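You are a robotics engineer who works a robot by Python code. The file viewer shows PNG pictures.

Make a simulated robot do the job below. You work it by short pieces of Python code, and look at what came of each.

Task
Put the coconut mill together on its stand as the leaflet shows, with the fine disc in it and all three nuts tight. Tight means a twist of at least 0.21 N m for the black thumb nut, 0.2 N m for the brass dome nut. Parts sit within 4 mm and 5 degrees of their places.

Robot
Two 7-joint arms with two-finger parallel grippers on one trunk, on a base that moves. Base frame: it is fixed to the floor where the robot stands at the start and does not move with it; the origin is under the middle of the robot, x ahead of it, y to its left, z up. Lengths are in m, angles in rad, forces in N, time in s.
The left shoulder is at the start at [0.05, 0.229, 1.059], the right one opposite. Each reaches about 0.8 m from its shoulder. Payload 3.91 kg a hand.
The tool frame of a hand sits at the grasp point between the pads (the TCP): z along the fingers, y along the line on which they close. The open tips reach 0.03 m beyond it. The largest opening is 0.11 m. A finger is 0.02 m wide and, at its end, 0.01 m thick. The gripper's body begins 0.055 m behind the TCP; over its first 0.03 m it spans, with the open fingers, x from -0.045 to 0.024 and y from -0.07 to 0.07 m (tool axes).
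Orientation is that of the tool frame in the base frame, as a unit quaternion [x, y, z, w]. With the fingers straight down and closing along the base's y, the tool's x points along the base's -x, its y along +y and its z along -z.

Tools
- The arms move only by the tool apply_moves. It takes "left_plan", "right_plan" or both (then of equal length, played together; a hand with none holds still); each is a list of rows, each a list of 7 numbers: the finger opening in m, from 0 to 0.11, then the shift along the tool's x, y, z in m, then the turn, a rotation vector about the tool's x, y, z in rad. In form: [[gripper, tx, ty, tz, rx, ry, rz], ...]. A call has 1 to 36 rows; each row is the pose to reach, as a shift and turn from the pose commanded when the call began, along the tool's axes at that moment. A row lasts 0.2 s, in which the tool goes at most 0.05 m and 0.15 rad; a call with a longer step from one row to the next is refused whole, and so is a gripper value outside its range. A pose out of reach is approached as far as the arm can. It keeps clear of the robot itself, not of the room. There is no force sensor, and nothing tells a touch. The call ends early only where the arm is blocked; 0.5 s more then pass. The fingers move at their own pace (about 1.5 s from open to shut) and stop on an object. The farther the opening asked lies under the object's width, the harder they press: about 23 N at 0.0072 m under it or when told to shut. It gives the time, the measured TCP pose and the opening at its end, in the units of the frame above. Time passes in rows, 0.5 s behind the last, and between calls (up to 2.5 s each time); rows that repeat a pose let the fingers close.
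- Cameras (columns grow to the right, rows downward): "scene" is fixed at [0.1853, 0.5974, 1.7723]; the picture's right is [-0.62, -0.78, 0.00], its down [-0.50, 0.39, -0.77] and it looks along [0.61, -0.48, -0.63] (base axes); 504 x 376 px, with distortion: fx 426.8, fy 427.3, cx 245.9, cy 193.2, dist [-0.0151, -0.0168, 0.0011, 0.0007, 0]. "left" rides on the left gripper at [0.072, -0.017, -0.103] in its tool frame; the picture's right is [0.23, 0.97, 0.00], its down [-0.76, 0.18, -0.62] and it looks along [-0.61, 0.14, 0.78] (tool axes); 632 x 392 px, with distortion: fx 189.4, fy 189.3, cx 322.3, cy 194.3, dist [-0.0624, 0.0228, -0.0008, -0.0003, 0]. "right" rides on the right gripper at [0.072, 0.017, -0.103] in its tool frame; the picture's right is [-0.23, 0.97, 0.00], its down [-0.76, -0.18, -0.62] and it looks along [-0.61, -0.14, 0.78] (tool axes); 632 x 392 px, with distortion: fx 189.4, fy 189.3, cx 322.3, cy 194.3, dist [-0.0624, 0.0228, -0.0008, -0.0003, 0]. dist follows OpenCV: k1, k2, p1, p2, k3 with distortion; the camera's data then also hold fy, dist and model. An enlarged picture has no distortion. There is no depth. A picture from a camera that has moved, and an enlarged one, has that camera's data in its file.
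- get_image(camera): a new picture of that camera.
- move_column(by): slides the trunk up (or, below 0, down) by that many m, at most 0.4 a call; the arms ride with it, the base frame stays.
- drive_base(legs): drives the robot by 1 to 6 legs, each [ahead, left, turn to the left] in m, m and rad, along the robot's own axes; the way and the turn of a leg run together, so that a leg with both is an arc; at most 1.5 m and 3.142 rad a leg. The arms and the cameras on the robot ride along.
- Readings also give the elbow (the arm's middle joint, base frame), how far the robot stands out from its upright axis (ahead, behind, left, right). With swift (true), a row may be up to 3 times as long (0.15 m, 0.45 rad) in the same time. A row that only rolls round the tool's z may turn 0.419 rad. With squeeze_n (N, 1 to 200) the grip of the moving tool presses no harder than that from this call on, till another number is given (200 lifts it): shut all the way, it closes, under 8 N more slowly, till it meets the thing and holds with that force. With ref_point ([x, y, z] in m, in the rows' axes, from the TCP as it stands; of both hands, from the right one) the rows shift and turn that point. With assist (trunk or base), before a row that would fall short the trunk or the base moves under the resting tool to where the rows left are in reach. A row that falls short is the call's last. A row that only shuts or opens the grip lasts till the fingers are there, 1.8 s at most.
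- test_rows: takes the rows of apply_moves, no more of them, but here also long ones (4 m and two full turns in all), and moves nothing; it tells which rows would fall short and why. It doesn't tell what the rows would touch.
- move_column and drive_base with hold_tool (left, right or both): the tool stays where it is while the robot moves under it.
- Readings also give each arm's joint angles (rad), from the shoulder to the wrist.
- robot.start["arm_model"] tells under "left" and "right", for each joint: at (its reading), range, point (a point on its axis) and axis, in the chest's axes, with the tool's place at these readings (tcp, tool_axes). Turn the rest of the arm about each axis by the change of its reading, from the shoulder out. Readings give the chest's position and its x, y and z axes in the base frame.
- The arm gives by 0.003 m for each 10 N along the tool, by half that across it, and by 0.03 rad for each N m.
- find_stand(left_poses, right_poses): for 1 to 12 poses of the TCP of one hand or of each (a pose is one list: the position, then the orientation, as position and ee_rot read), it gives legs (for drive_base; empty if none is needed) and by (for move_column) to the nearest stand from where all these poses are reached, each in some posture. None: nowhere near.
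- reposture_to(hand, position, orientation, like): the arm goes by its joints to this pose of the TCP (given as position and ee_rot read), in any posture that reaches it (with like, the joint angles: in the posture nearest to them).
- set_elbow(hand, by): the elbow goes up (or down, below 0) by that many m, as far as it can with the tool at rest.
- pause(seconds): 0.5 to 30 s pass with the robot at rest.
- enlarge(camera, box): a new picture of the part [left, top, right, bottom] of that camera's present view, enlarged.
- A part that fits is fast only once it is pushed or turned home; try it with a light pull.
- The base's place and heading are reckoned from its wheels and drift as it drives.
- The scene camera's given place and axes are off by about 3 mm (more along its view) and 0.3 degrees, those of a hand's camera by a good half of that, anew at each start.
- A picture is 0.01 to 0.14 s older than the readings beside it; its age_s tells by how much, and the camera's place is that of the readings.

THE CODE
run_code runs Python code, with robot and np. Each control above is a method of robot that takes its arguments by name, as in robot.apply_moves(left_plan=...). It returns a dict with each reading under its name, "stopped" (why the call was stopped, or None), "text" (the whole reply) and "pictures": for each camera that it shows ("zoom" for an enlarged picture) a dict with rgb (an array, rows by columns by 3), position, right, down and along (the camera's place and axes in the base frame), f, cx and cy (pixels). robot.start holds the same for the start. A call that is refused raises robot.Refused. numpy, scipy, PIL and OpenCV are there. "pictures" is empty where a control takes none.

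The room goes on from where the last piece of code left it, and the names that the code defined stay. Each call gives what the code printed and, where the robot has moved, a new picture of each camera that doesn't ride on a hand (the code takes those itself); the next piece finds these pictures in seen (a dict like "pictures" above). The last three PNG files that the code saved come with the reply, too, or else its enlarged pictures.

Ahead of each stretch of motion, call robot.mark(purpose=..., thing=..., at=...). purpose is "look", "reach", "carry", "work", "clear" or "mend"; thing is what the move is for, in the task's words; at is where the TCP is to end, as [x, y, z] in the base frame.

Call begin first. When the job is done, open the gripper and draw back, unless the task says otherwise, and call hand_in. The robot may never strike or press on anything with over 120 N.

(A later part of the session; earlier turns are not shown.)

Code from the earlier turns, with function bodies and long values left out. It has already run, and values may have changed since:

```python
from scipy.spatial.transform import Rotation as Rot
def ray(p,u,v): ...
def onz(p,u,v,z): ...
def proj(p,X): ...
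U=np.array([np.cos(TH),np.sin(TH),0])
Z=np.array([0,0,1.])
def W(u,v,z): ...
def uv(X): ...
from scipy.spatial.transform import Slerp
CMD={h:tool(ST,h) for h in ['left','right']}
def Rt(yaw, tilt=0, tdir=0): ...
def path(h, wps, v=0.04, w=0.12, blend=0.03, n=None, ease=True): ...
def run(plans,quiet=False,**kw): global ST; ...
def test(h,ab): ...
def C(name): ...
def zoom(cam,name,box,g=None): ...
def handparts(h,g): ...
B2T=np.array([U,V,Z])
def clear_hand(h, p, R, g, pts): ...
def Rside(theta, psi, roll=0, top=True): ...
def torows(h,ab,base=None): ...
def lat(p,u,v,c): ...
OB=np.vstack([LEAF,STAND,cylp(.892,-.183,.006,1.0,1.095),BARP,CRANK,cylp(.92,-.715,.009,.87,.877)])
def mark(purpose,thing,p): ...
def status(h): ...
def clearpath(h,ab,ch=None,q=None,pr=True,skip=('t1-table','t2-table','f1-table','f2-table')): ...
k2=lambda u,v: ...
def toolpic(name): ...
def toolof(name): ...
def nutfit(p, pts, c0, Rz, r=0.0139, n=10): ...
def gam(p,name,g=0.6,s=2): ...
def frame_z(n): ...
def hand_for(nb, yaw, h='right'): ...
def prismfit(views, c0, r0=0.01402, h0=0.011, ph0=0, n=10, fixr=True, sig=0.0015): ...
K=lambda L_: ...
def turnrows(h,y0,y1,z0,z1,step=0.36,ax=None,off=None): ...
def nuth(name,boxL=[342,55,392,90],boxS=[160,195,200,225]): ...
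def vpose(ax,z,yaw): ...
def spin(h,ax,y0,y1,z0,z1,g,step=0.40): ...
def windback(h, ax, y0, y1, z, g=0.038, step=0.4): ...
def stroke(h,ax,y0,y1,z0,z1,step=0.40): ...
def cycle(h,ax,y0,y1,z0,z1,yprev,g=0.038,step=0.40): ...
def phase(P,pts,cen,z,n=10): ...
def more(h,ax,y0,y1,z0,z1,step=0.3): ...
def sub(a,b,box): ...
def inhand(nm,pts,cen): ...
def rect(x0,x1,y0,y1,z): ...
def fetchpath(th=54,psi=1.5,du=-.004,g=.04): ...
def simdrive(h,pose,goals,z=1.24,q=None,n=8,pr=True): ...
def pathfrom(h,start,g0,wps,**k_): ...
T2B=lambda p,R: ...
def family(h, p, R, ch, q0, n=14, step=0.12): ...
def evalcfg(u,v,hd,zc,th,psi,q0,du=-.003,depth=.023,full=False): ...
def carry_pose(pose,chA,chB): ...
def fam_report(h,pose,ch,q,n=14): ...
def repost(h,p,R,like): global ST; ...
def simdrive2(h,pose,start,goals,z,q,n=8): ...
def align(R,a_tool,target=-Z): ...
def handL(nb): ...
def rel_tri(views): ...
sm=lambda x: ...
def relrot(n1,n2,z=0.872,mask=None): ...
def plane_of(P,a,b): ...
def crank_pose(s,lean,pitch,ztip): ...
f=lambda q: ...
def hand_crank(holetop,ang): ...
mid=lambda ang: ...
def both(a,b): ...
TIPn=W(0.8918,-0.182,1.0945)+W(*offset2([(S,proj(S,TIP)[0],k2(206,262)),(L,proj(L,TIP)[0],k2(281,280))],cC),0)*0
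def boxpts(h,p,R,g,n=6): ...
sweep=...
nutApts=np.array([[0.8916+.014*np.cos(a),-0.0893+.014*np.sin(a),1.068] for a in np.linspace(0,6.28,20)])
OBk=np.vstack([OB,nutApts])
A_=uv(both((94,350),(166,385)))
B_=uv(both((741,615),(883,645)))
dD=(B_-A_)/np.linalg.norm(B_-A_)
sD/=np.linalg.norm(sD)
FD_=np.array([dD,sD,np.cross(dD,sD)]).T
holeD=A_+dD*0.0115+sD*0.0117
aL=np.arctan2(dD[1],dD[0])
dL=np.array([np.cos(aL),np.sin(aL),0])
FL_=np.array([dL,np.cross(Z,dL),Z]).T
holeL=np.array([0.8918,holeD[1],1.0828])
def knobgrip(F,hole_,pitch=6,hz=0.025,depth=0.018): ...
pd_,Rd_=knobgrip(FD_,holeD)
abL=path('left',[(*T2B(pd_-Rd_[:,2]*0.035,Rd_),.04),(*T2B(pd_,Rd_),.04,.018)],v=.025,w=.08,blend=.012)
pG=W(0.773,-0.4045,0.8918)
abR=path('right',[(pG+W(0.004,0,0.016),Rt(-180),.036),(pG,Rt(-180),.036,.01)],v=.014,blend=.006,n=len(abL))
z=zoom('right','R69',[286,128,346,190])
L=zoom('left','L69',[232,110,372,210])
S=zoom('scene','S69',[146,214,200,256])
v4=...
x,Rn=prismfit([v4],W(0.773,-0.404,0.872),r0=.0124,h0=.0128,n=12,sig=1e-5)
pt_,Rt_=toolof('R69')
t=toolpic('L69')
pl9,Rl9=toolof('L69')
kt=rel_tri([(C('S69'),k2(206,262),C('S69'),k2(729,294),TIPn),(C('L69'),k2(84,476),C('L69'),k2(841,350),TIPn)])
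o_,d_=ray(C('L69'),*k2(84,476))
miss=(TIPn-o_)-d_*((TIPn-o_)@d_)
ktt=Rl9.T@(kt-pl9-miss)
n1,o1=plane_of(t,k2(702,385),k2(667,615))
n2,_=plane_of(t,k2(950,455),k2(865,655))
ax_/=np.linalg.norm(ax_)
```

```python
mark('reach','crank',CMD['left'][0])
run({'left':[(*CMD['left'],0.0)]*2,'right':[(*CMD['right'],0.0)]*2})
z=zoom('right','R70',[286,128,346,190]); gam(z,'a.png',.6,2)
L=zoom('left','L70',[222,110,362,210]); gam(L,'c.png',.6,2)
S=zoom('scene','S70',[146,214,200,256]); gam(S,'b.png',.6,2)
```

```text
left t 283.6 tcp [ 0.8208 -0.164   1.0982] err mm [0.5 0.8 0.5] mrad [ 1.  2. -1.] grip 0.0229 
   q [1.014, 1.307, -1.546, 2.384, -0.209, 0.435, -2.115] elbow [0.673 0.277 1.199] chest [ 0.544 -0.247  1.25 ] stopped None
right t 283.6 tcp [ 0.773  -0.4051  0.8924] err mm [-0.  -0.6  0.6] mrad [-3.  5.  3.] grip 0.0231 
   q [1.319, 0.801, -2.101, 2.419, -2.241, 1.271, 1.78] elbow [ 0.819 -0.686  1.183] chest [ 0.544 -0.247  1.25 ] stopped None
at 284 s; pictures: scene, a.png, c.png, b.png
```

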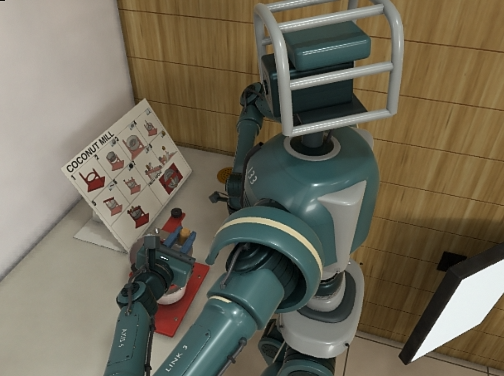

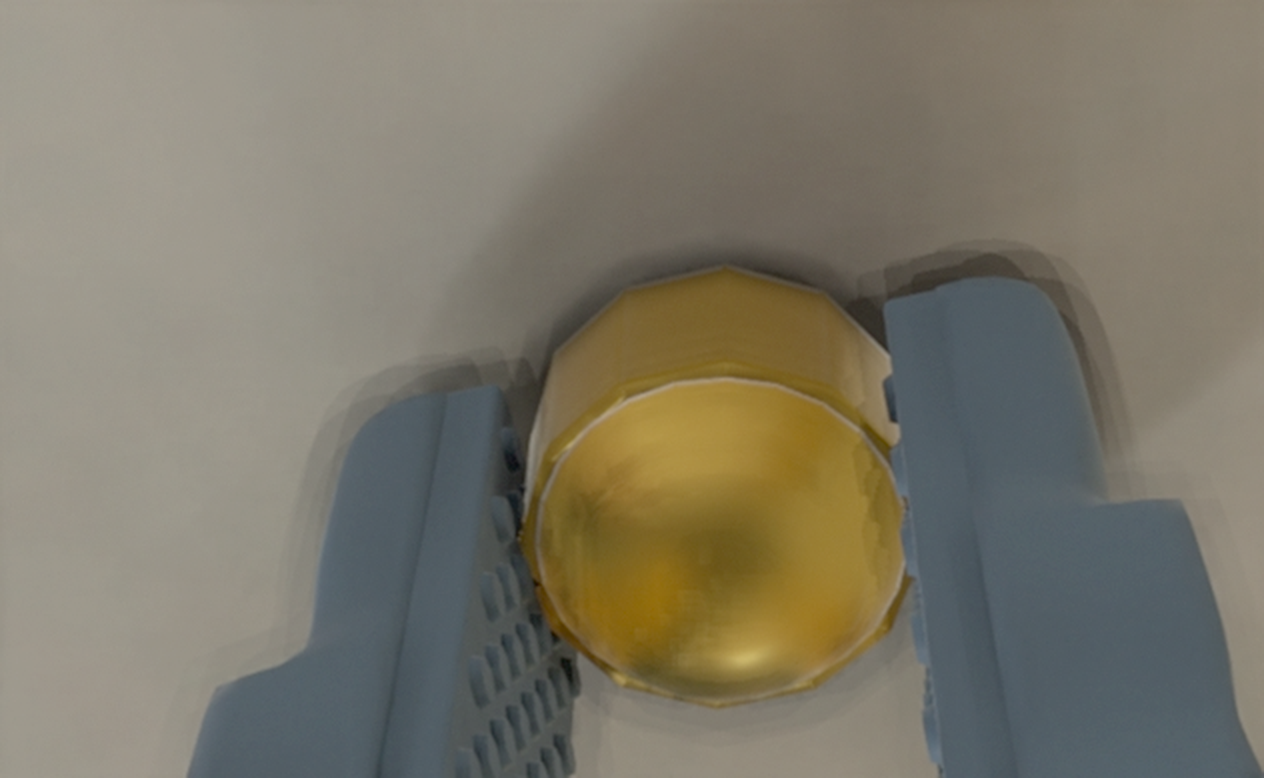

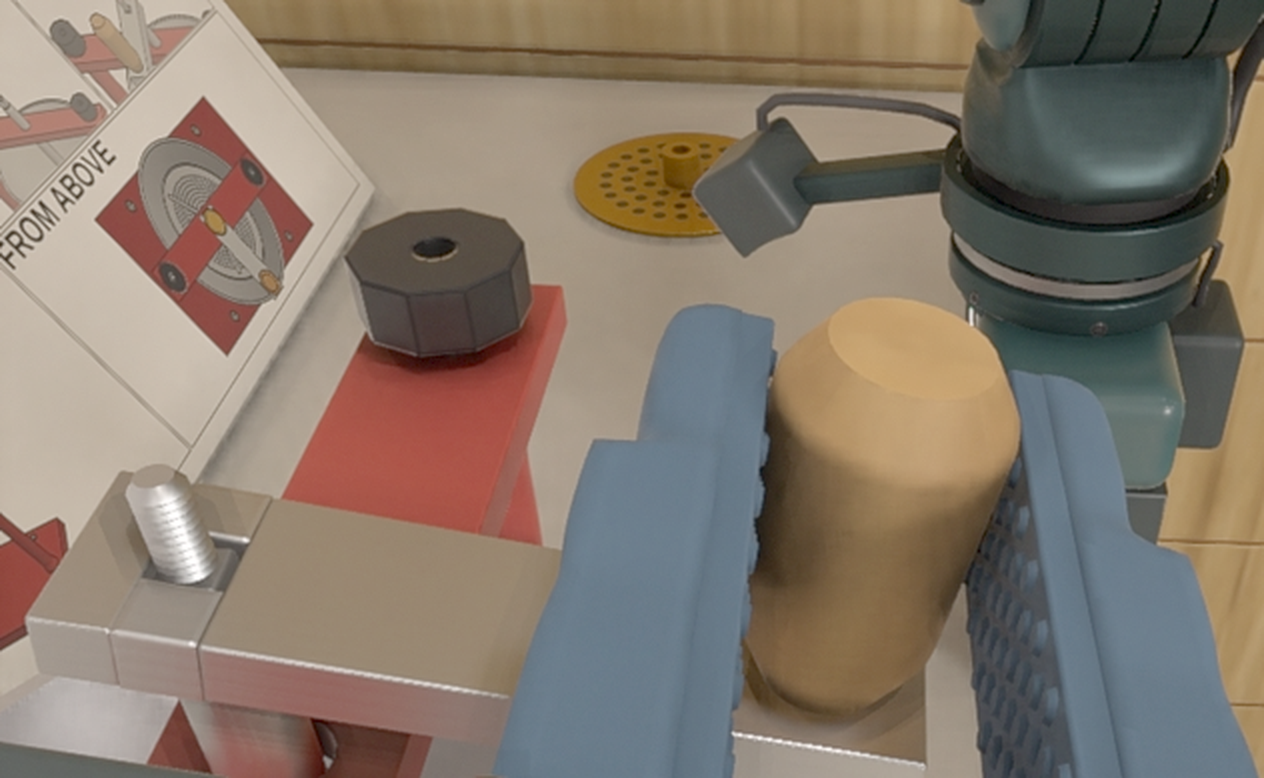

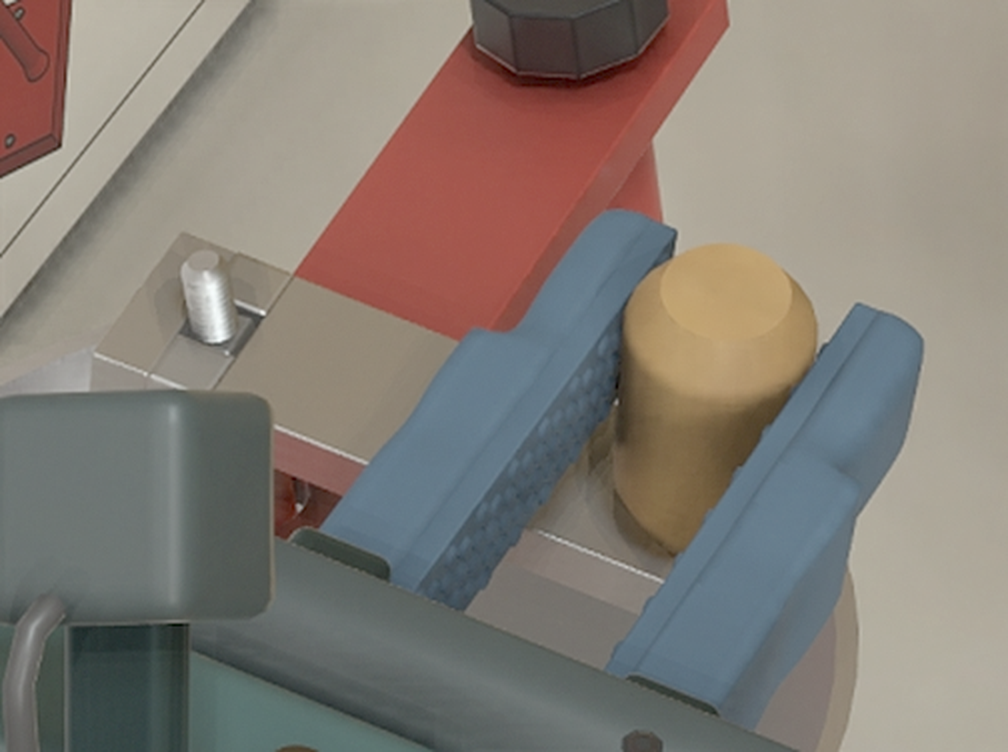

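```python
DOME=np.array([0.0003,0.0,0.0204]); DH=0.0128
TIP=W(0.8918,-0.182,1.0945)
pH=TIP+Z*(0.010+DOME[2]+DH)
abR=path('right',[(pG+W(0.012,0,0.03),Rt(-180),0.0,.02),(W(0.85,-0.40,1.02),Rt(-170),0.0),(W(0.875,-0.37,1.14),Rt(-125),0.0),(W(0.89,-0.24,1.16),Rt(-40),0.0),(pH,Rt(0),0.0,.018)],v=.038,w=.145,blend=.035)
def levelpose(s):
    F=Slerp([0,1],Rot.from_matrix([FD_,FL_]))(s).as_matrix(); return T2B(*knobgrip(F,holeD+(holeL-holeD)*s))
abL=[(*levelpose(0.96*sm(np.array(i/8))),0.0) for i in range(1,9)]
n=len(abR); abL+= [abL[-1]]*(n-8)
print(n,robot.test_rows(left_plan=torows('left',abL),right_plan=torows('right',abR))['text']); o=clearpath('right',abR)
Lp=boxpts('left',B2T@abL[-1][0],B2T@abL[-1][1],.023,8); print([round(min(v_ for k_,v_ in clear_hand('right',B2T@a[0],B2T@a[1],.023,Lp).items() if '-' not in k_)*1000) for a in abR])
print([uv(a[0]).round(3).tolist() for a in abR[::2]])
```

```text
28 every row is in reach
body-table 93; body 100; body 84; body 69; body 58; body 55; body 65; f2 80; t2 78; t2 77; t2 80; t2 81; t2 76; t2 70; t1 63; t1 57; t1 55; t1 56; t1 58; t1 60; t1 60; t1 51; t1 41; t1 31; t1 23; t1 17; t1 14; t1 13 
  q [ 1.74  0.1  -1.49  1.75 -1.39  1.64 -1.47] el [ 0.903 -0.482  1.303]
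[100, 100, 100, 100, 148, 144, 138, 133, 131, 134, 140, 142, 138, 129, 119, 110, 101, 92, 82, 71, 62, 54, 46, 40, 36, 32, 30, 29]
[[0.775, -0.405, 0.897], [0.794, -0.404, 0.934], [0.833, -0.401, 0.994], [0.855, -0.394, 1.045], [0.864, -0.383, 1.088], [0.873, -0.372, 1.129], [0.877, -0.351, 1.143], [0.88, -0.327, 1.147], [0.883, -0.302, 1.15], [0.886, -0.277, 1.154], [0.889, -0.253, 1.158], [0.89, -0.229, 1.156], [0.891, -0.206, 1.147], [0.892, -0.185, 1.139]]
at 284 s; pictures: scene
```

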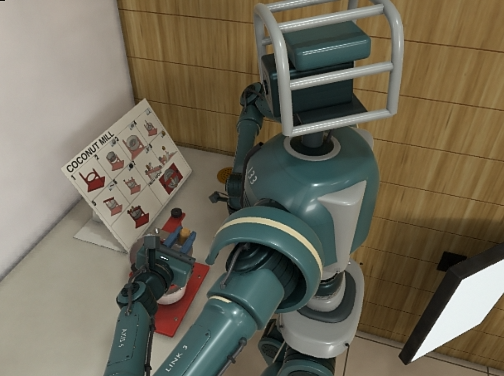

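```python
mark('carry','brass dome nut',pH-Z*0.018)
run({'left':abL,'right':abR})
z=zoom('right','R71',[276,108,356,190]); gam(z,'a.png',.6,2)
L=zoom('left','L71',[222,110,312,200]); gam(L,'c.png',.6,2)
S=zoom('scene','S71',[140,208,194,250]); gam(S,'b.png',.6,2)
```

```text
left t 289.7 tcp [ 0.8248 -0.1643  1.1094] err mm [-0.3  0.4  0.2] mrad [ 1. -4. -3.] grip 0.0229 
   q [1.098, 1.302, -1.581, 2.374, -0.208, 0.461, -1.88] elbow [0.68  0.278 1.204] chest [ 0.544 -0.248  1.252] stopped None
right t 289.7 tcp [ 0.893  -0.1814  1.1389] err mm [1.2 0.6 1.2] mrad [-1. -2. -2.] grip 0.0231 
   q [1.719, 0.089, -1.468, 1.74, -1.407, 1.66, -1.464] elbow [ 0.905 -0.48   1.299] chest [ 0.544 -0.248  1.252] stopped None
at 290 s; pictures: scene, a.png, c.png, b.png
```

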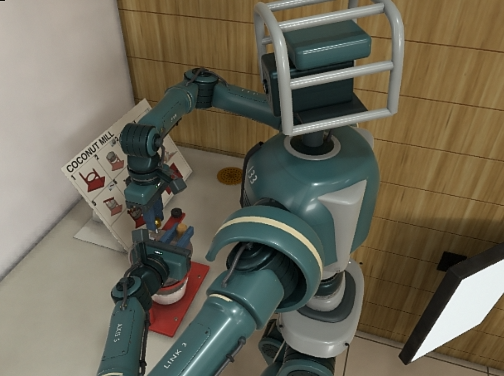

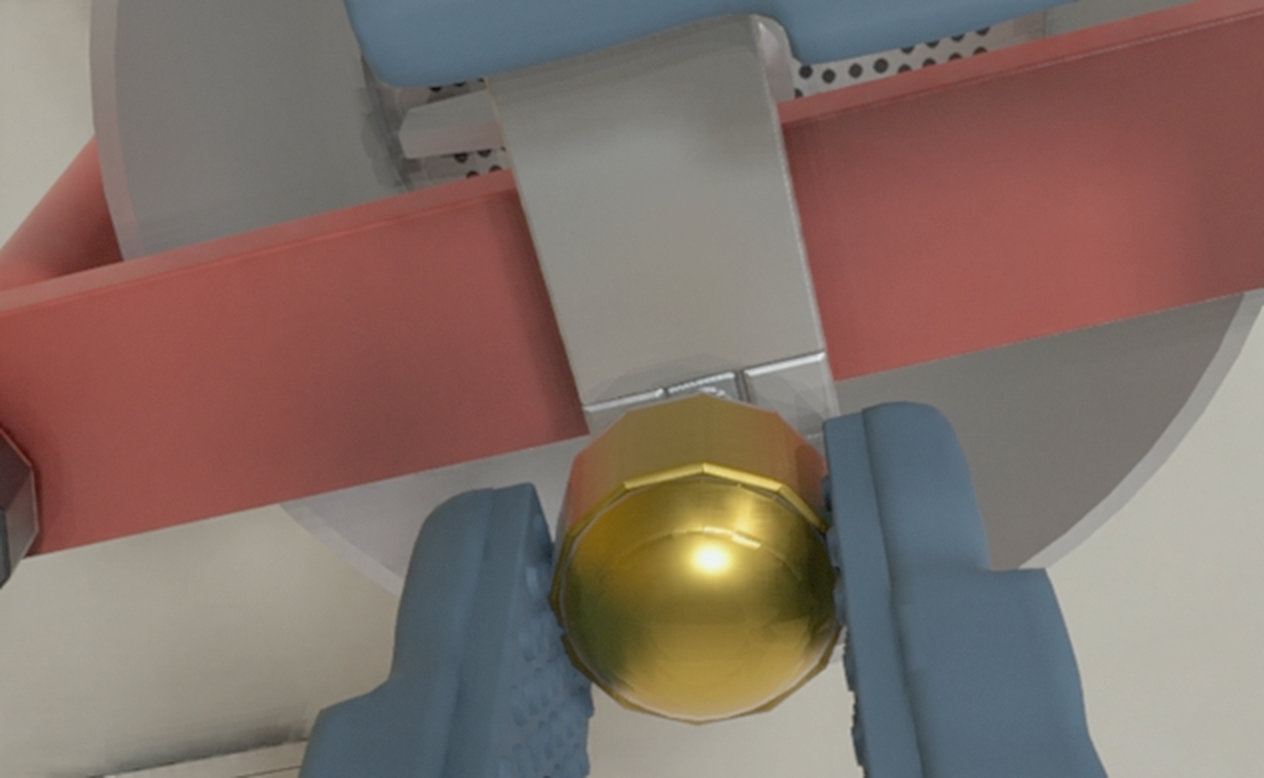

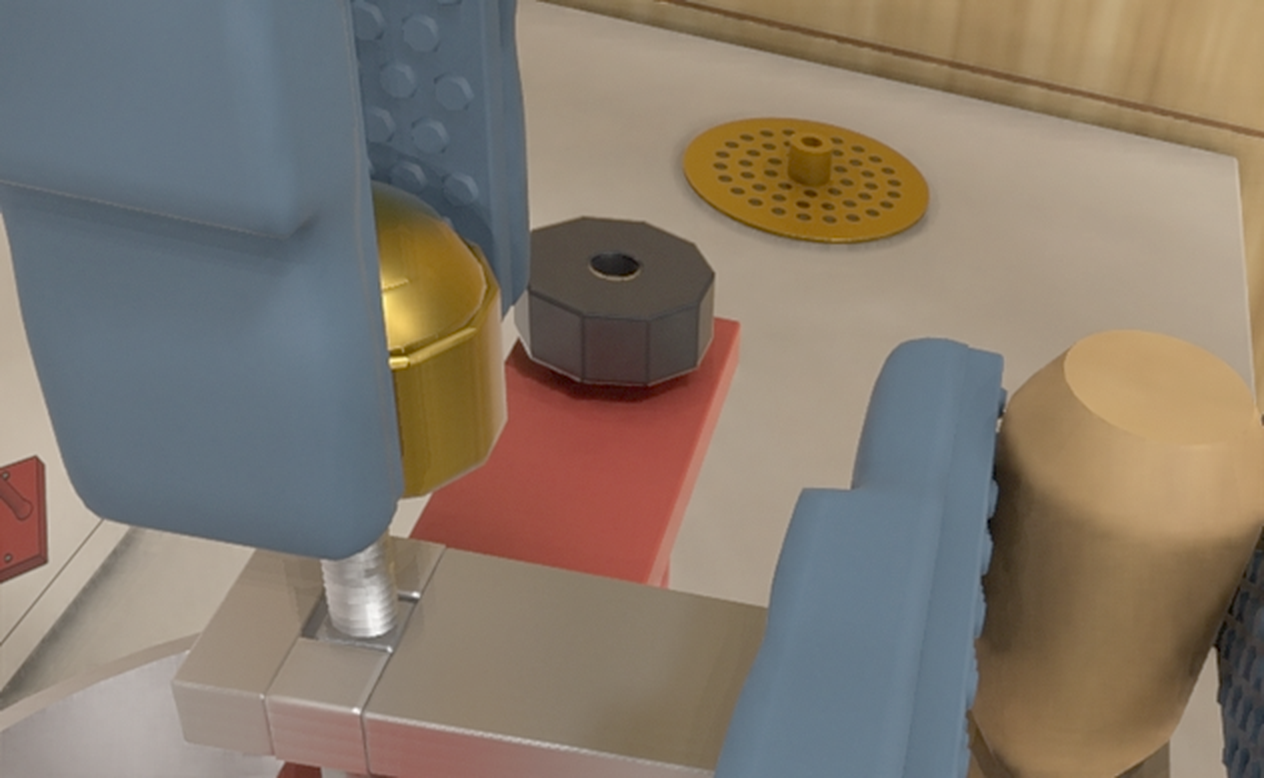

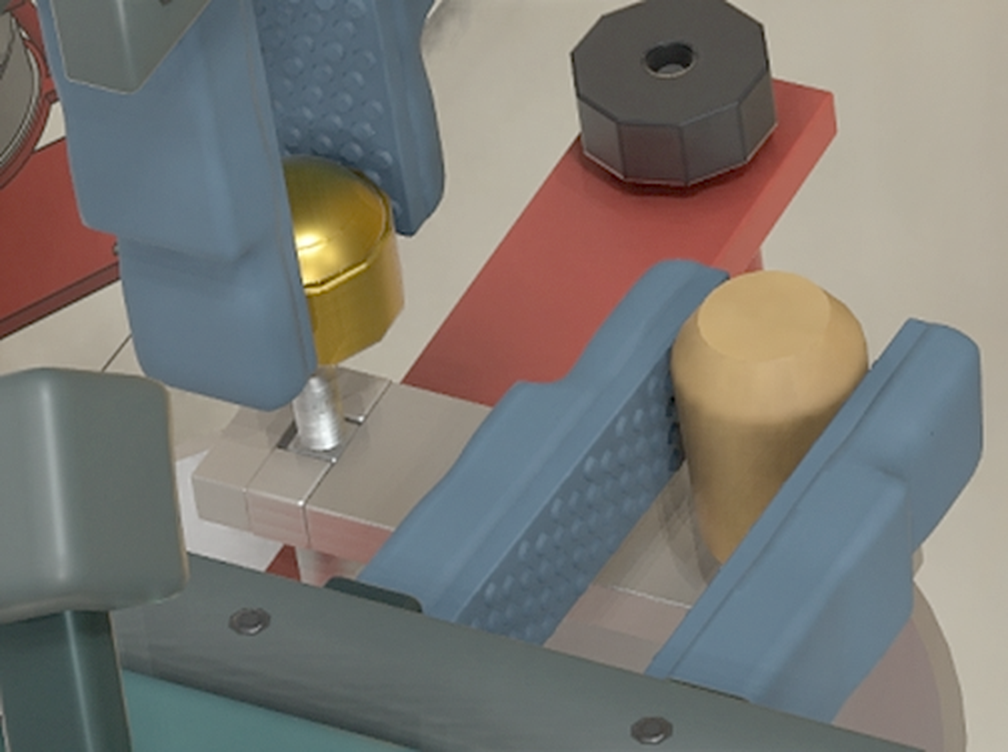

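```python
B0=W(0.8918,-0.182,1.0818)
def tied(P,q,X):
    o,d=ray(P,*q); P=dict(P); m=(X-o)-d*((X-o)@d); P['position']=np.array(P['position'])+m; print('miss',uv(m)); return P
Lt=tied(C('L71'),k2(362,614),B0); St=tied(C('S71'),k2(321,434),B0); Rt_c=tied(C('R71'),k2(701,381),B0-U*0.0032)
vL=(Lt,K([(397,361),(468,326),(500,280)]),K([(428,493),(487,462),(508,420)]),None)
vS=(St,K([(324,286),(377,258),(394,217)]),K([(335,365),(385,337),(404,298)]),None)
vR=(Rt_c,K([(703,464),(624,482),(783,483),(551,597),(628,709),(697,724),(770,709)]),K([(701,393),(632,410),(577,456),(770,414)]),None)
x,Rn=prismfit([vL,vS,vR],W(0.892,-0.182,1.118),r0=.0124,h0=.0128,n=12,fixr=False,sig=0.0003)
nb=x[:3]-Rn@Z*x[6]; print('bottom - shaft',uv(nb-B0))
A=rel_tri([(St,k2(321,434),St,k2(192,477),B0),(Lt,k2(362,614),Lt,k2(172,683),B0)]); kt=rel_tri([(St,k2(321,434),St,k2(763,316),B0),(Lt,k2(362,614),Lt,k2(1144,388),B0)]); print('end corner',uv(A),'knob top',uv(kt))
```

```text
miss [ 0.0002 -0.001   0.0011]
miss [-0.0011  0.0008 -0.0013]
miss [-0.0005 -0.0018 -0.    ]
top [ 0.8912 -0.1831  1.1174] axis [-0.0047  0.0201  0.9998] phase 15.82030329645172 h 0.013365840689529755 r 0.012506940864150424 rms 0.3288730370717458 shifts [array([-0.0002,  0.0001, -0.0001]), array([-0.0002, -0.0003,  0.0002]), array([ 0.0004,  0.0003, -0.0001])]
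bottom - shaft [-0.0005 -0.0014  0.0222]
end corner [ 0.9038 -0.1703  1.081 ] knob top [ 0.8263 -0.1836  1.1217]
at 290 s; pictures: none, as the robot has not moved
```

```python
for nm,v in (('L',vL),('S',vS),('R',vR)):
    xx,Rr_=prismfit([v],x[:3],r0=.0124,h0=.0128,n=12,sig=1e-5); P=v[0]; q=proj(P,xx[:3]-Z*0.0128)[0]; print('   ',nm,'lat',lat(P,*q,uv(B0)),uv(ray(P,*q)[1]).round(2))
```

```text
top [ 0.894  -0.193   1.1119] axis [-0.0063  0.1744  0.9847] phase 8.21031341012276 h 0.016478101493697387 r 0.012400000000000001 rms 0.23013433886195445 shifts [array([ 0., -0., -0.])]
    L lat -0.00232178344888073 [ 0.32 -0.75 -0.57]
top [ 0.7851 -0.0301  1.2832] axis [ 0.0636 -0.1737  0.9827] phase 29.032738948018686 h 0.00875716193892225 r 0.0124 rms 0.09736950964988153 shifts [array([ 0., -0., -0.])]
    S lat 0.0029901892140743744 [ 0.43 -0.6  -0.67]
top [ 0.8918 -0.1829  1.1168] axis [-0.0342  0.0166  0.9993] phase 15.947204828080404 h 0.013887260837085401 r 0.0124 rms 0.10933592730622768 shifts [array([ 0., -0., -0.])]
    R lat -0.0008697094063580438 [ 0.48 -0.11 -0.87]
at 290 s; pictures: none, as the robot has not moved
```

```python
cB=uv(B0)
def latsil(P,q,r): 
    l=lat(P,*q,cB); return l-np.sign(l)*r
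A=[];b=[]
for nm,P,q in (('L',Lt,k2(507,415)),('S',St,k2(403,295))):
    d=uv(ray(P,*q)[1])[:2]; d/=np.linalg.norm(d); l=latsil(P,q,0.0123); print(nm,l,d); A.append([-d[1],d[0]]); b.append(l)
ql,qr=k2(556,540),k2(826,478)
tt=toolpic('R71'); print([np.round(proj(toolpic('R70'),X)[0],1) for X in []])
pt_,Rt_=toolof('R71'); nbR=pt_+Rt_@(DOME+[0,0,DH])+(Rt_c['position']-C('R71')['position']); print('by right tool',uv(nbR-B0))
A.append([0,1]); b.append(uv(nbR-B0)[1])
A=np.array(A); b=np.array(b); print(A,b)
o_,d_=ray(Lt,*k2(507,415)); print('sign check',lat(Lt,*proj(Lt,B0+U*0.001+Z*0.02)[0],cB))
sol=np.linalg.lstsq(A,b,rcond=None)[0]; print(sol,A@sol-b)
```

```text
L -0.0012988689390492133 [ 0.3089 -0.9511]
S -0.0006834906624101494 [ 0.5698 -0.8218]
[]
by right tool [-0.0015 -0.0005  0.0254]
[[0.9511 0.3089]
 [0.8218 0.5698]
 [0.     1.    ]] [-0.0013 -0.0007 -0.0005]
sign check 0.0009079894663055932
[-0.0009 -0.0004] [ 0.0003 -0.0003  0.0001]
at 290 s; pictures: none, as the robot has not moved
```

```python
p0,R0=CMD['right']; p1=p0+W(0.0009,0.0006,0)
run({'right':[(p1-Z*dz,R0,0.0) for dz in (0.002,0.0055,0.0075)]})
L=zoom('left','L72',[226,135,286,185]); gam(L,'c.png',.6,2)
S=zoom('scene','S72',[146,218,174,239]); gam(S,'b.png',.6,2)
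z=zoom('right','R72',[276,108,356,190]); gam(z,'a.png',.6,2)
```

```text
right t 290.8 tcp [ 0.8917 -0.1817  1.1309] err mm [-1.  -0.3  0.7] mrad [ 2. -1. -2.] grip 0.0231 
   q [1.707, 0.091, -1.48, 1.745, -1.421, 1.649, -1.463] elbow [ 0.905 -0.48   1.297] chest [ 0.544 -0.248  1.252] stopped None
at 291 s; pictures: scene, c.png, b.png, a.png
```

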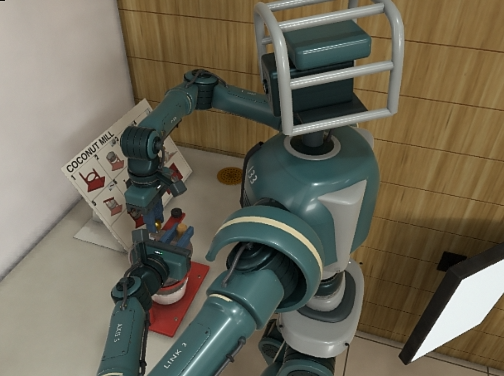

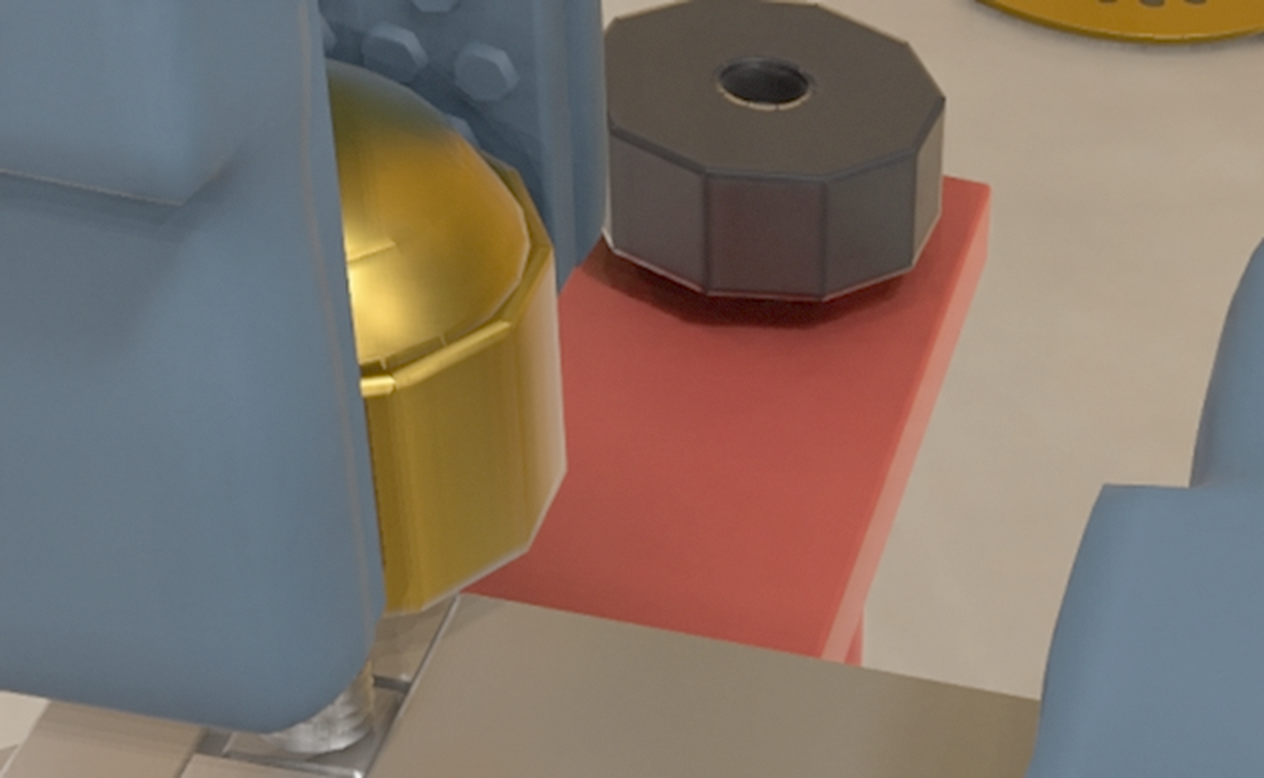

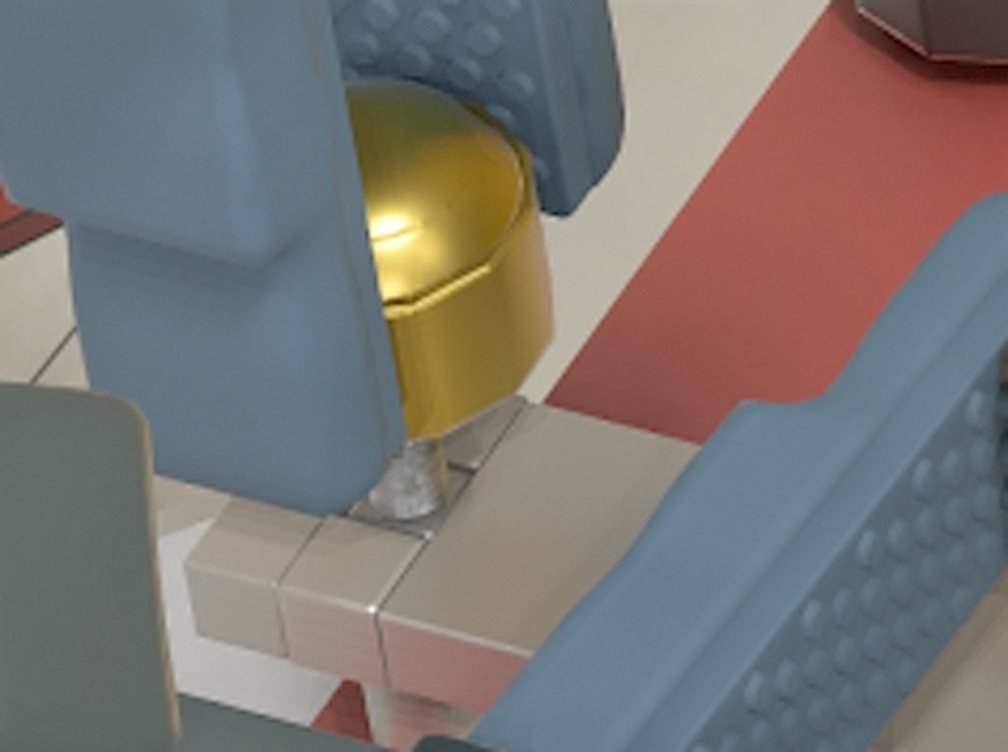

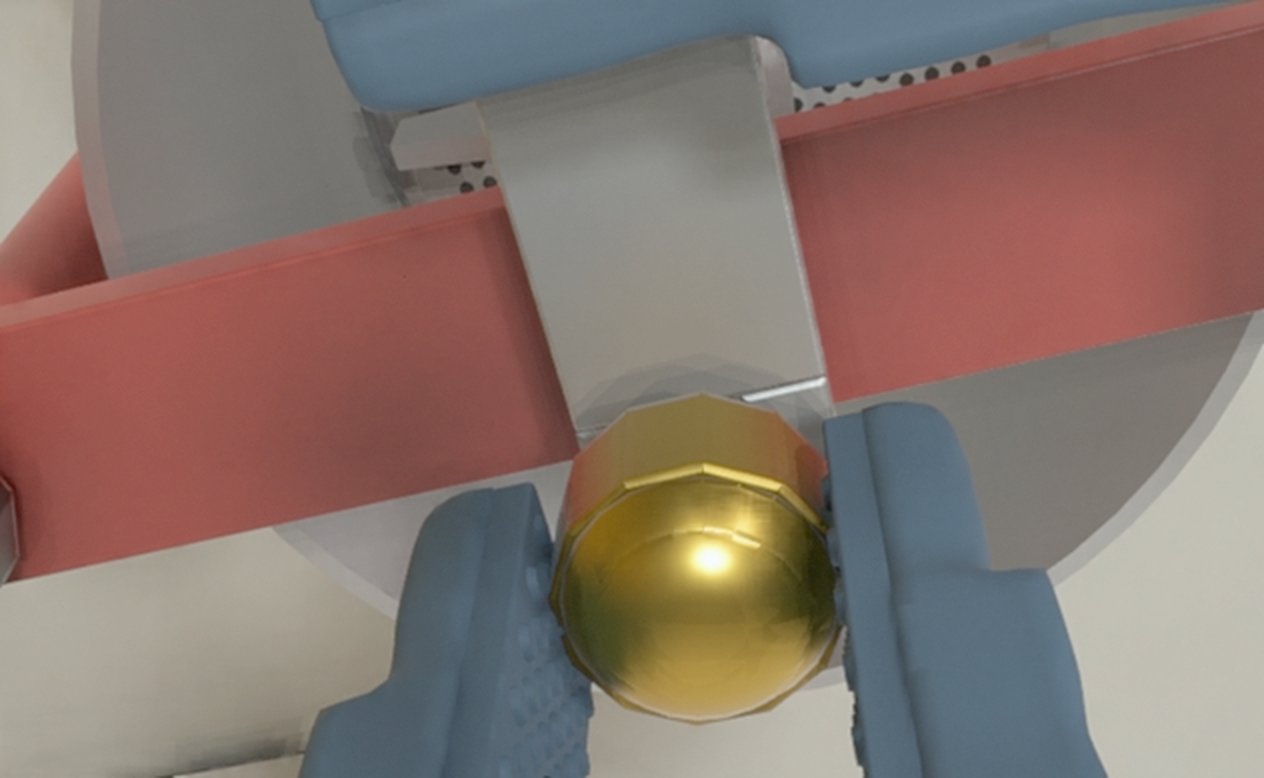

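```python
for nm,P,a,b in (('L',C('L72'),(373,705),(567,470)),('S',C('S72'),(447,490),(555,335))):
    print(nm,lat(P,*k2(*b),cB)-lat(P,*k2(*a),cB)+0.0094)
P=C('R72'); pt_,Rt_=toolof('R72'); e1,e2=onz(P,*k2(577,432),1.082),onz(P,*k2(826,378),1.082); mid_=(e1+e2)/2; print(uv(e1),uv(e2),uv(pt_+Rt_@(DOME+[0,0,DH])-mid_))
```

```text
L -0.0007795755465502974
S -0.00023860361391881552
[ 0.8885 -0.1901  1.082 ] [ 0.8885 -0.1662  1.082 ] [ 0.0032 -0.0008  0.0171]
at 291 s; pictures: none, as the robot has not moved
```

```python
p0,R0=CMD['right']; p1=p0+W(0.0005,0.0003,0)
run({'right':[(p1-Z*dz,R0,0.0) for dz in (0.001,0.0035,0.0065,0.0095,0.0112)]})
L=zoom('left','L73',[226,135,286,195]); gam(L,'c.png',.6,2)
S=zoom('scene','S73',[146,218,174,239]); gam(S,'b.png',.6,2)
z=zoom('right','R73',[276,108,356,190]); gam(z,'a.png',.6,2)
```

```text
right t 291.9 tcp [ 0.8925 -0.1825  1.1196] err mm [-0.7 -1.4  0.6] mrad [ 1. -2. -2.] grip 0.0225 
   q [1.689, 0.093, -1.497, 1.754, -1.442, 1.632, -1.459] elbow [ 0.904 -0.48   1.288] chest [ 0.544 -0.248  1.252] stopped None
at 292 s; pictures: scene, c.png, b.png, a.png
```

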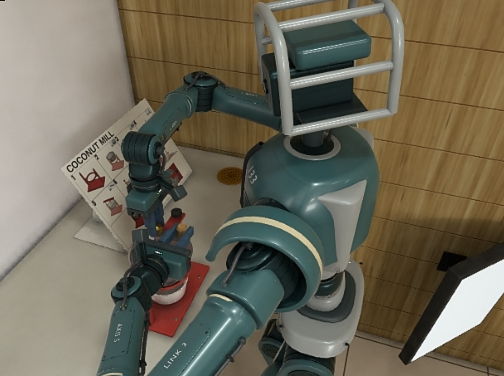

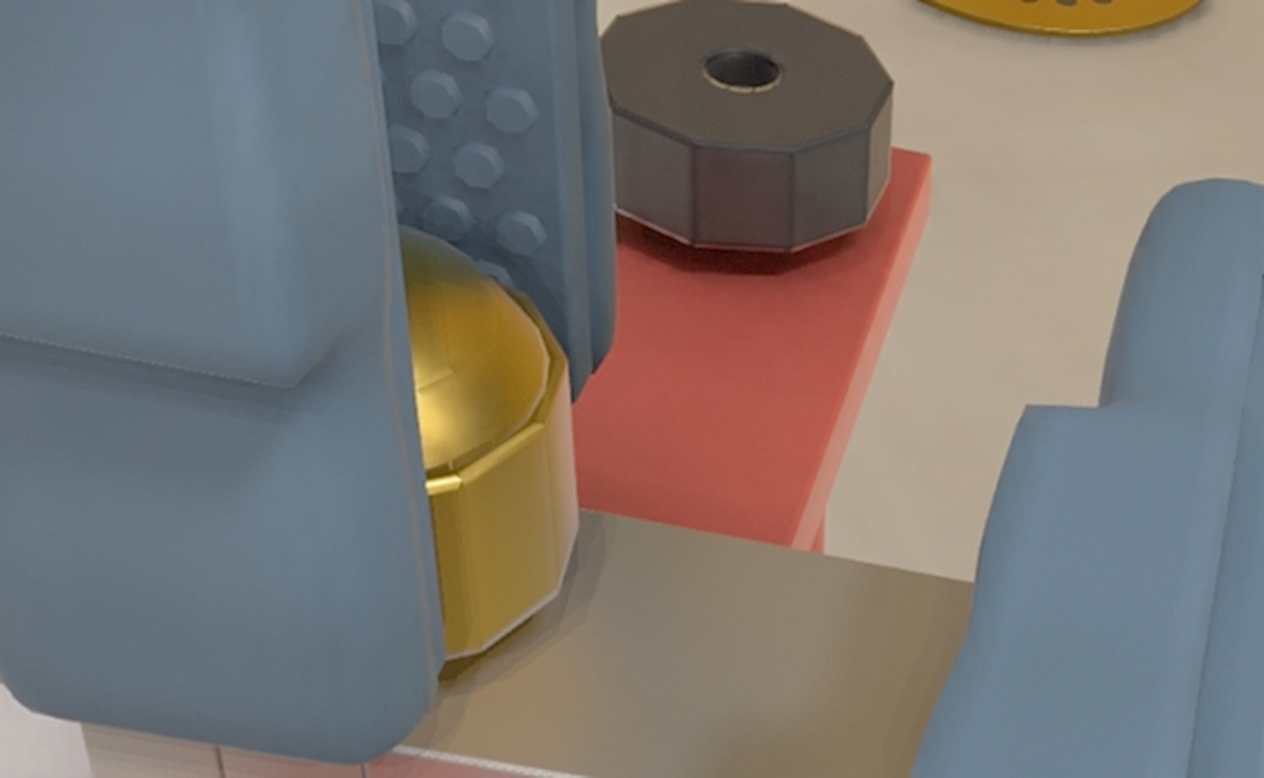

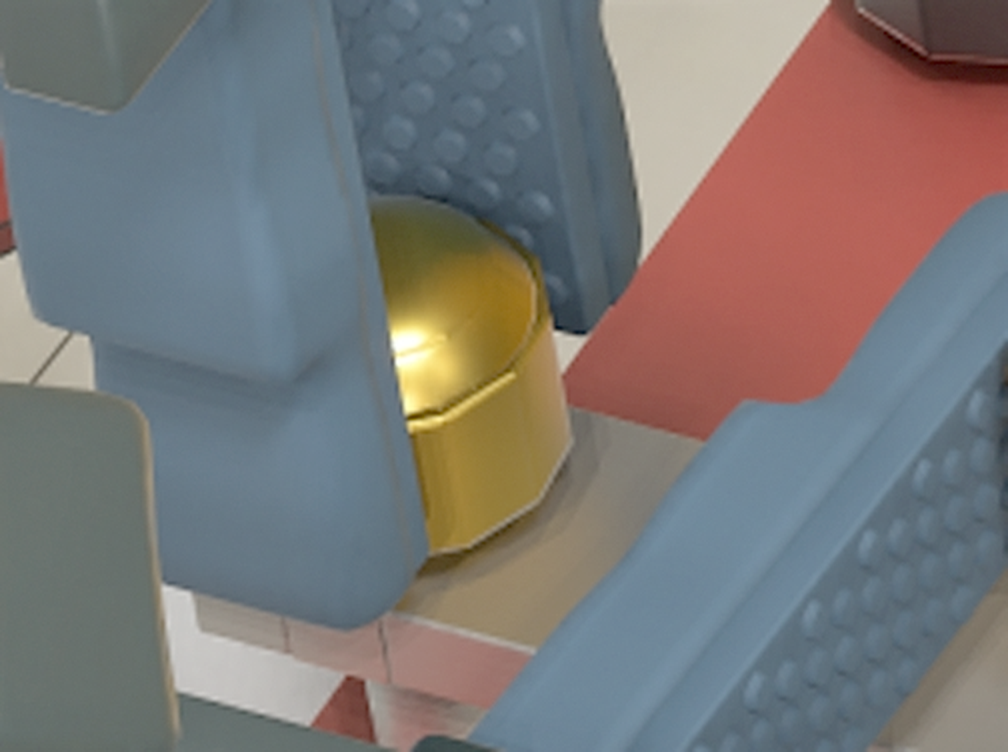

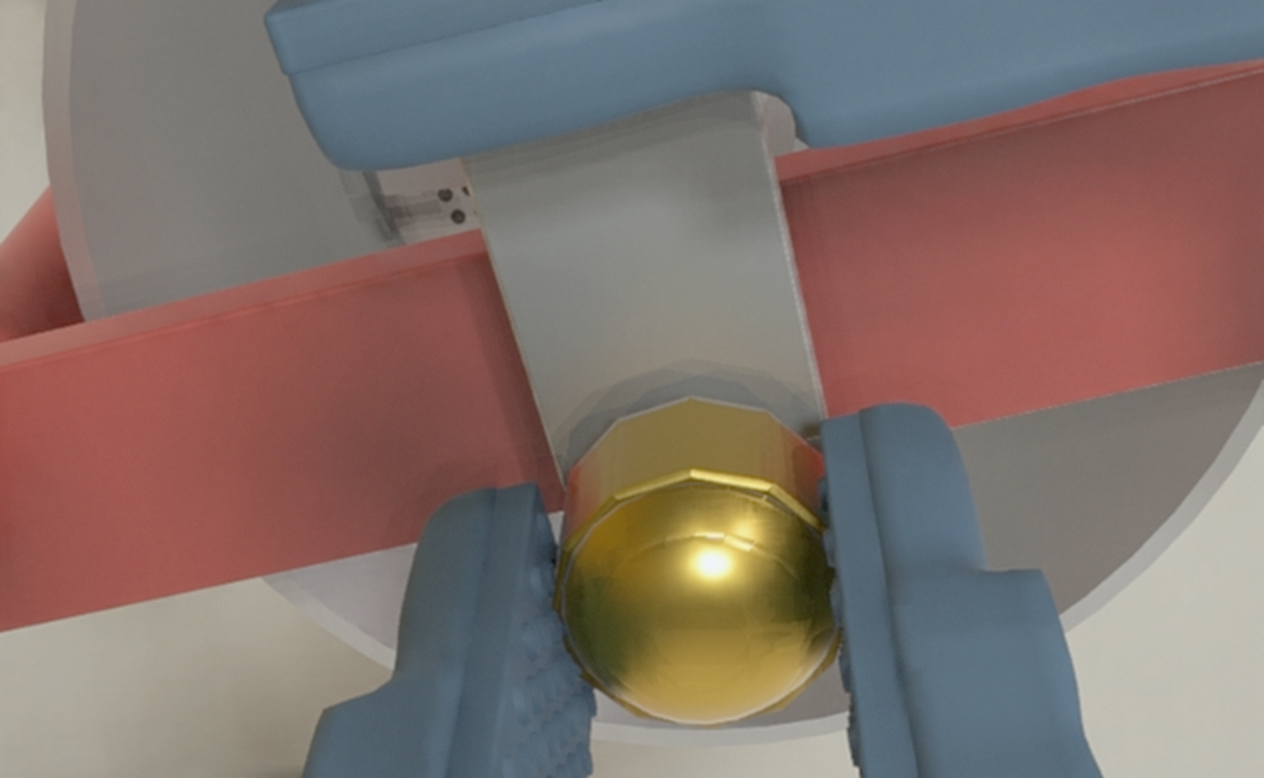

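```python
cn=rel_tri([(St,k2(321,434),tied(C('S73'),proj(C('S73'),B0-(St['position']-C('S71')['position']))[0],B0),k2(538,505),B0),(Lt,k2(362,614),tied(C('L73'),proj(C('L73'),B0-(Lt['position']-C('L71')['position']))[0],B0),k2(557,593),B0)]); print('bottom corner',uv(cn-B0))
THING='brass dome nut'; AXD=CMD['right'][0].copy(); zD=AXD[2]; print(uv(AXD))
ab=spin('right',AXD,0,-240,zD-0.0006,zD-0.0013,0.0); print(test('right',ab))
mark('work',THING,ab[-1][0]); run({'right':ab}); status('left')
L=zoom('left','L74',[226,135,286,195]); gam(L,'c.png',.6,2)
S=zoom('scene','S74',[146,218,174,239]); gam(S,'b.png',.6,2)
z=zoom('right','R74',[276,108,356,190]); gam(z,'a.png',.6,2)
```

```text
miss [-0.0011  0.0008 -0.0013]
miss [ 0.0002 -0.001   0.0011]
bottom corner [-0.0127  0.002   0.0048]
[ 0.8932 -0.1811  1.119 ]
every row is in reach
right t 294.7 tcp [ 0.8923 -0.1795  1.1196] err mm [-0.9  1.6  1.9] mrad [-1.  1. -5.] grip 0.0223 
   q [1.984, 0.072, -1.777, 1.749, -1.182, 1.34, 2.651] elbow [ 0.883 -0.476  1.371] chest [ 0.544 -0.247  1.248] stopped None
left t 294.7 tcp [ 0.8248 -0.1642  1.1093] err mm [-0.4  0.5  0.1] mrad [ 2. -2.  1.] grip 0.0227 
   q [1.107, 1.306, -1.581, 2.379, -0.211, 0.459, -1.868] elbow [0.679 0.28  1.202] chest [ 0.544 -0.247  1.248] stopped None
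at 295 s; pictures: scene, c.png, b.png, a.png
```

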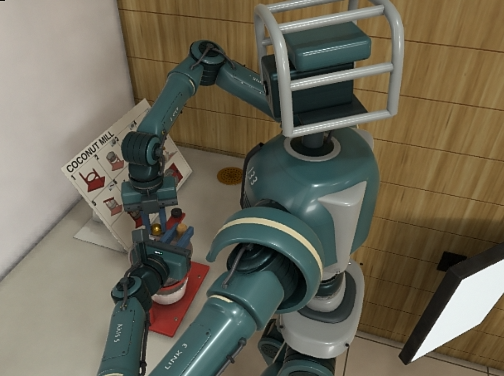

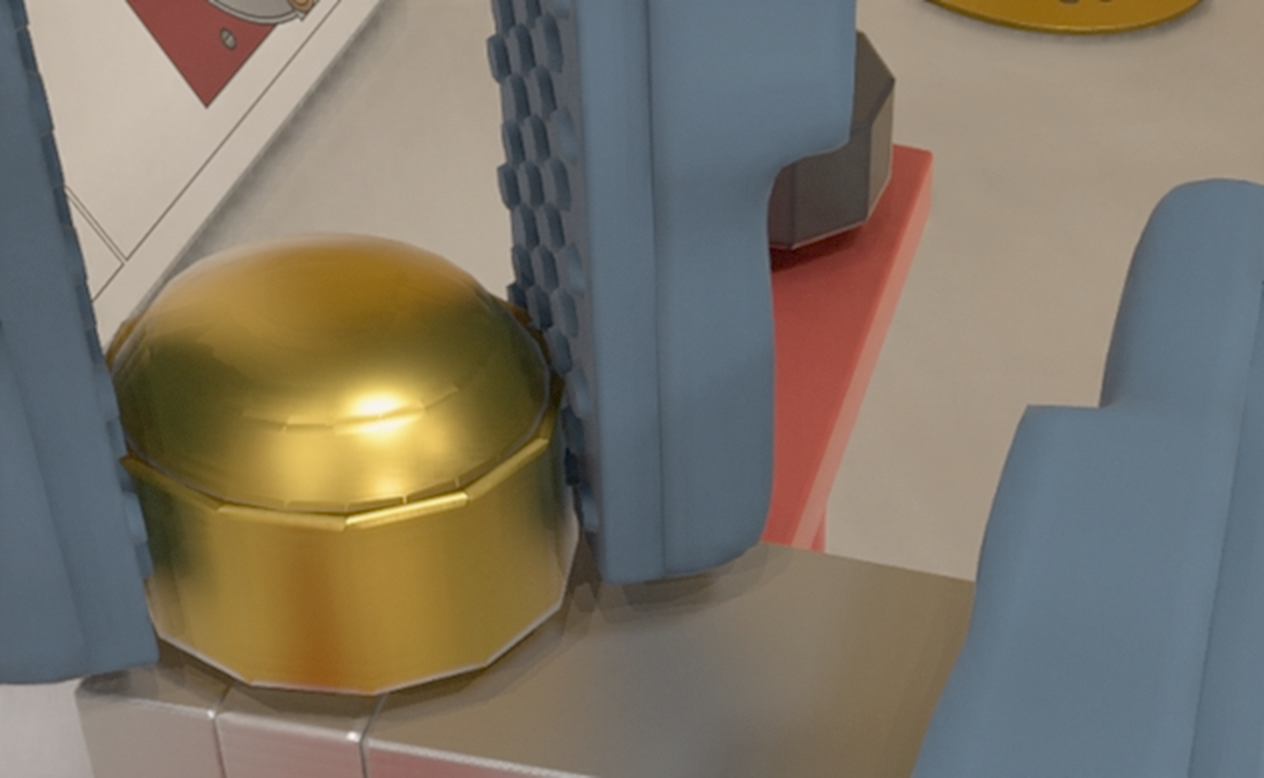

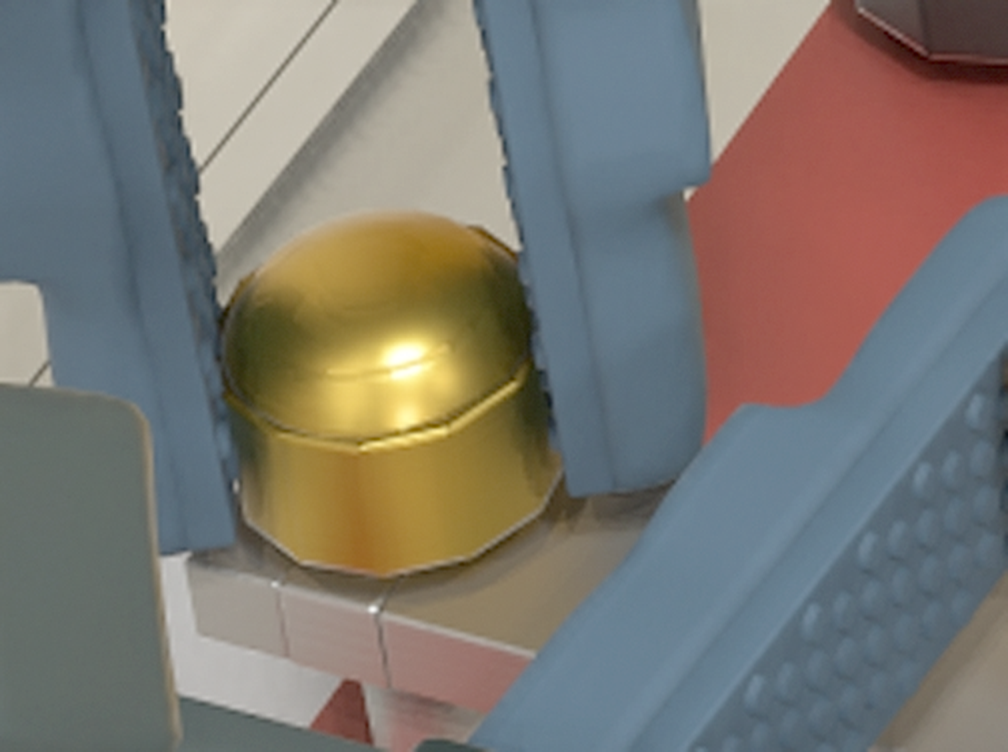

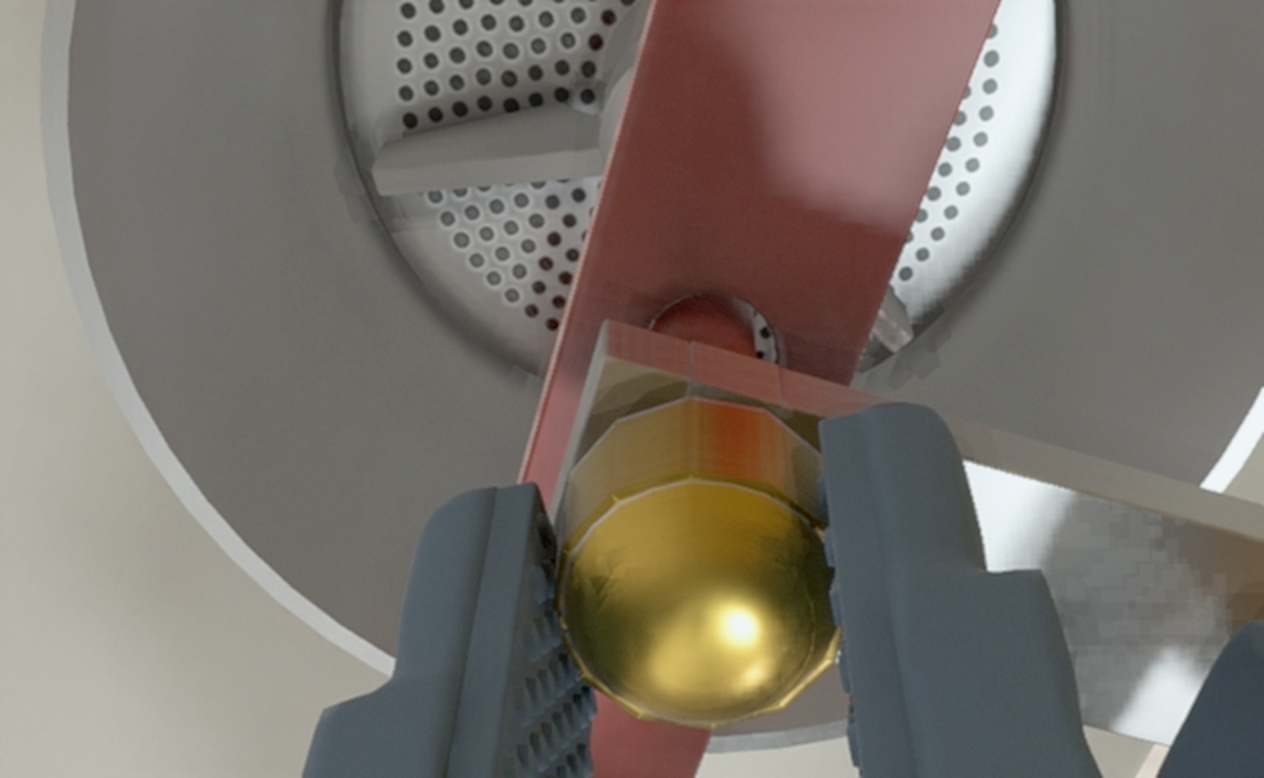

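```python
wb=windback('right',AXD,-240,63.5,1.118,.034); print(test('right',wb+spin('right',AXD,63.5,-251.5,1.118,1.117,0.0)))
r=cycle('right',AXD,63.5,-251.5,1.1180,1.1169,-240,g=.034)
S=zoom('scene','S75a',[146,218,174,239]); print(sub('S74','S75a',[300,200,470,290]))
if not r['stopped']:
    r=cycle('right',AXD,78.5,-251.5,1.1171,1.1160,-251.5,g=.034)
status('left')
L=zoom('left','L75',[226,135,286,195]); gam(L,'c.png',.6,2)
S=zoom('scene','S75',[146,218,174,239]); gam(S,'b.png',.6,2); print(sub('S75a','S75',[300,210,470,300]))
z=zoom('right','R75',[276,108,356,190]); gam(z,'a.png',.6,2)
```

```text
every row is in reach
right t 302.5 tcp [ 0.8924 -0.1803  1.1176] err mm [-0.8  0.8  0.7] mrad [ 2.  4. -5.] grip 0.0224 
   q [1.997, 0.072, -1.792, 1.751, -1.169, 1.323, 2.845] elbow [ 0.881 -0.478  1.374] chest [ 0.544 -0.247  1.248] stopped None
(array([5.25, 4.25]), 0.97)
right t 310.6 tcp [ 0.893  -0.1804  1.1174] err mm [-0.2  0.7  1.4] mrad [ 4.  8. -5.] grip 0.0225 
   q [1.983, 0.072, -1.782, 1.749, -1.18, 1.332, 2.848] elbow [ 0.883 -0.475  1.367] chest [ 0.544 -0.246  1.249] stopped None
left t 310.6 tcp [ 0.8248 -0.1643  1.1093] err mm [-0.3  0.4  0.1] mrad [-0. -3. -5.] grip 0.0227 
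   q [1.105, 1.302, -1.58, 2.377, -0.209, 0.461, -1.869] elbow [0.677 0.275 1.202] chest [ 0.544 -0.246  1.249] stopped None
(array([-2.75,  7.75]), 0.99)
at 311 s; pictures: scene, c.png, b.png, a.png
```

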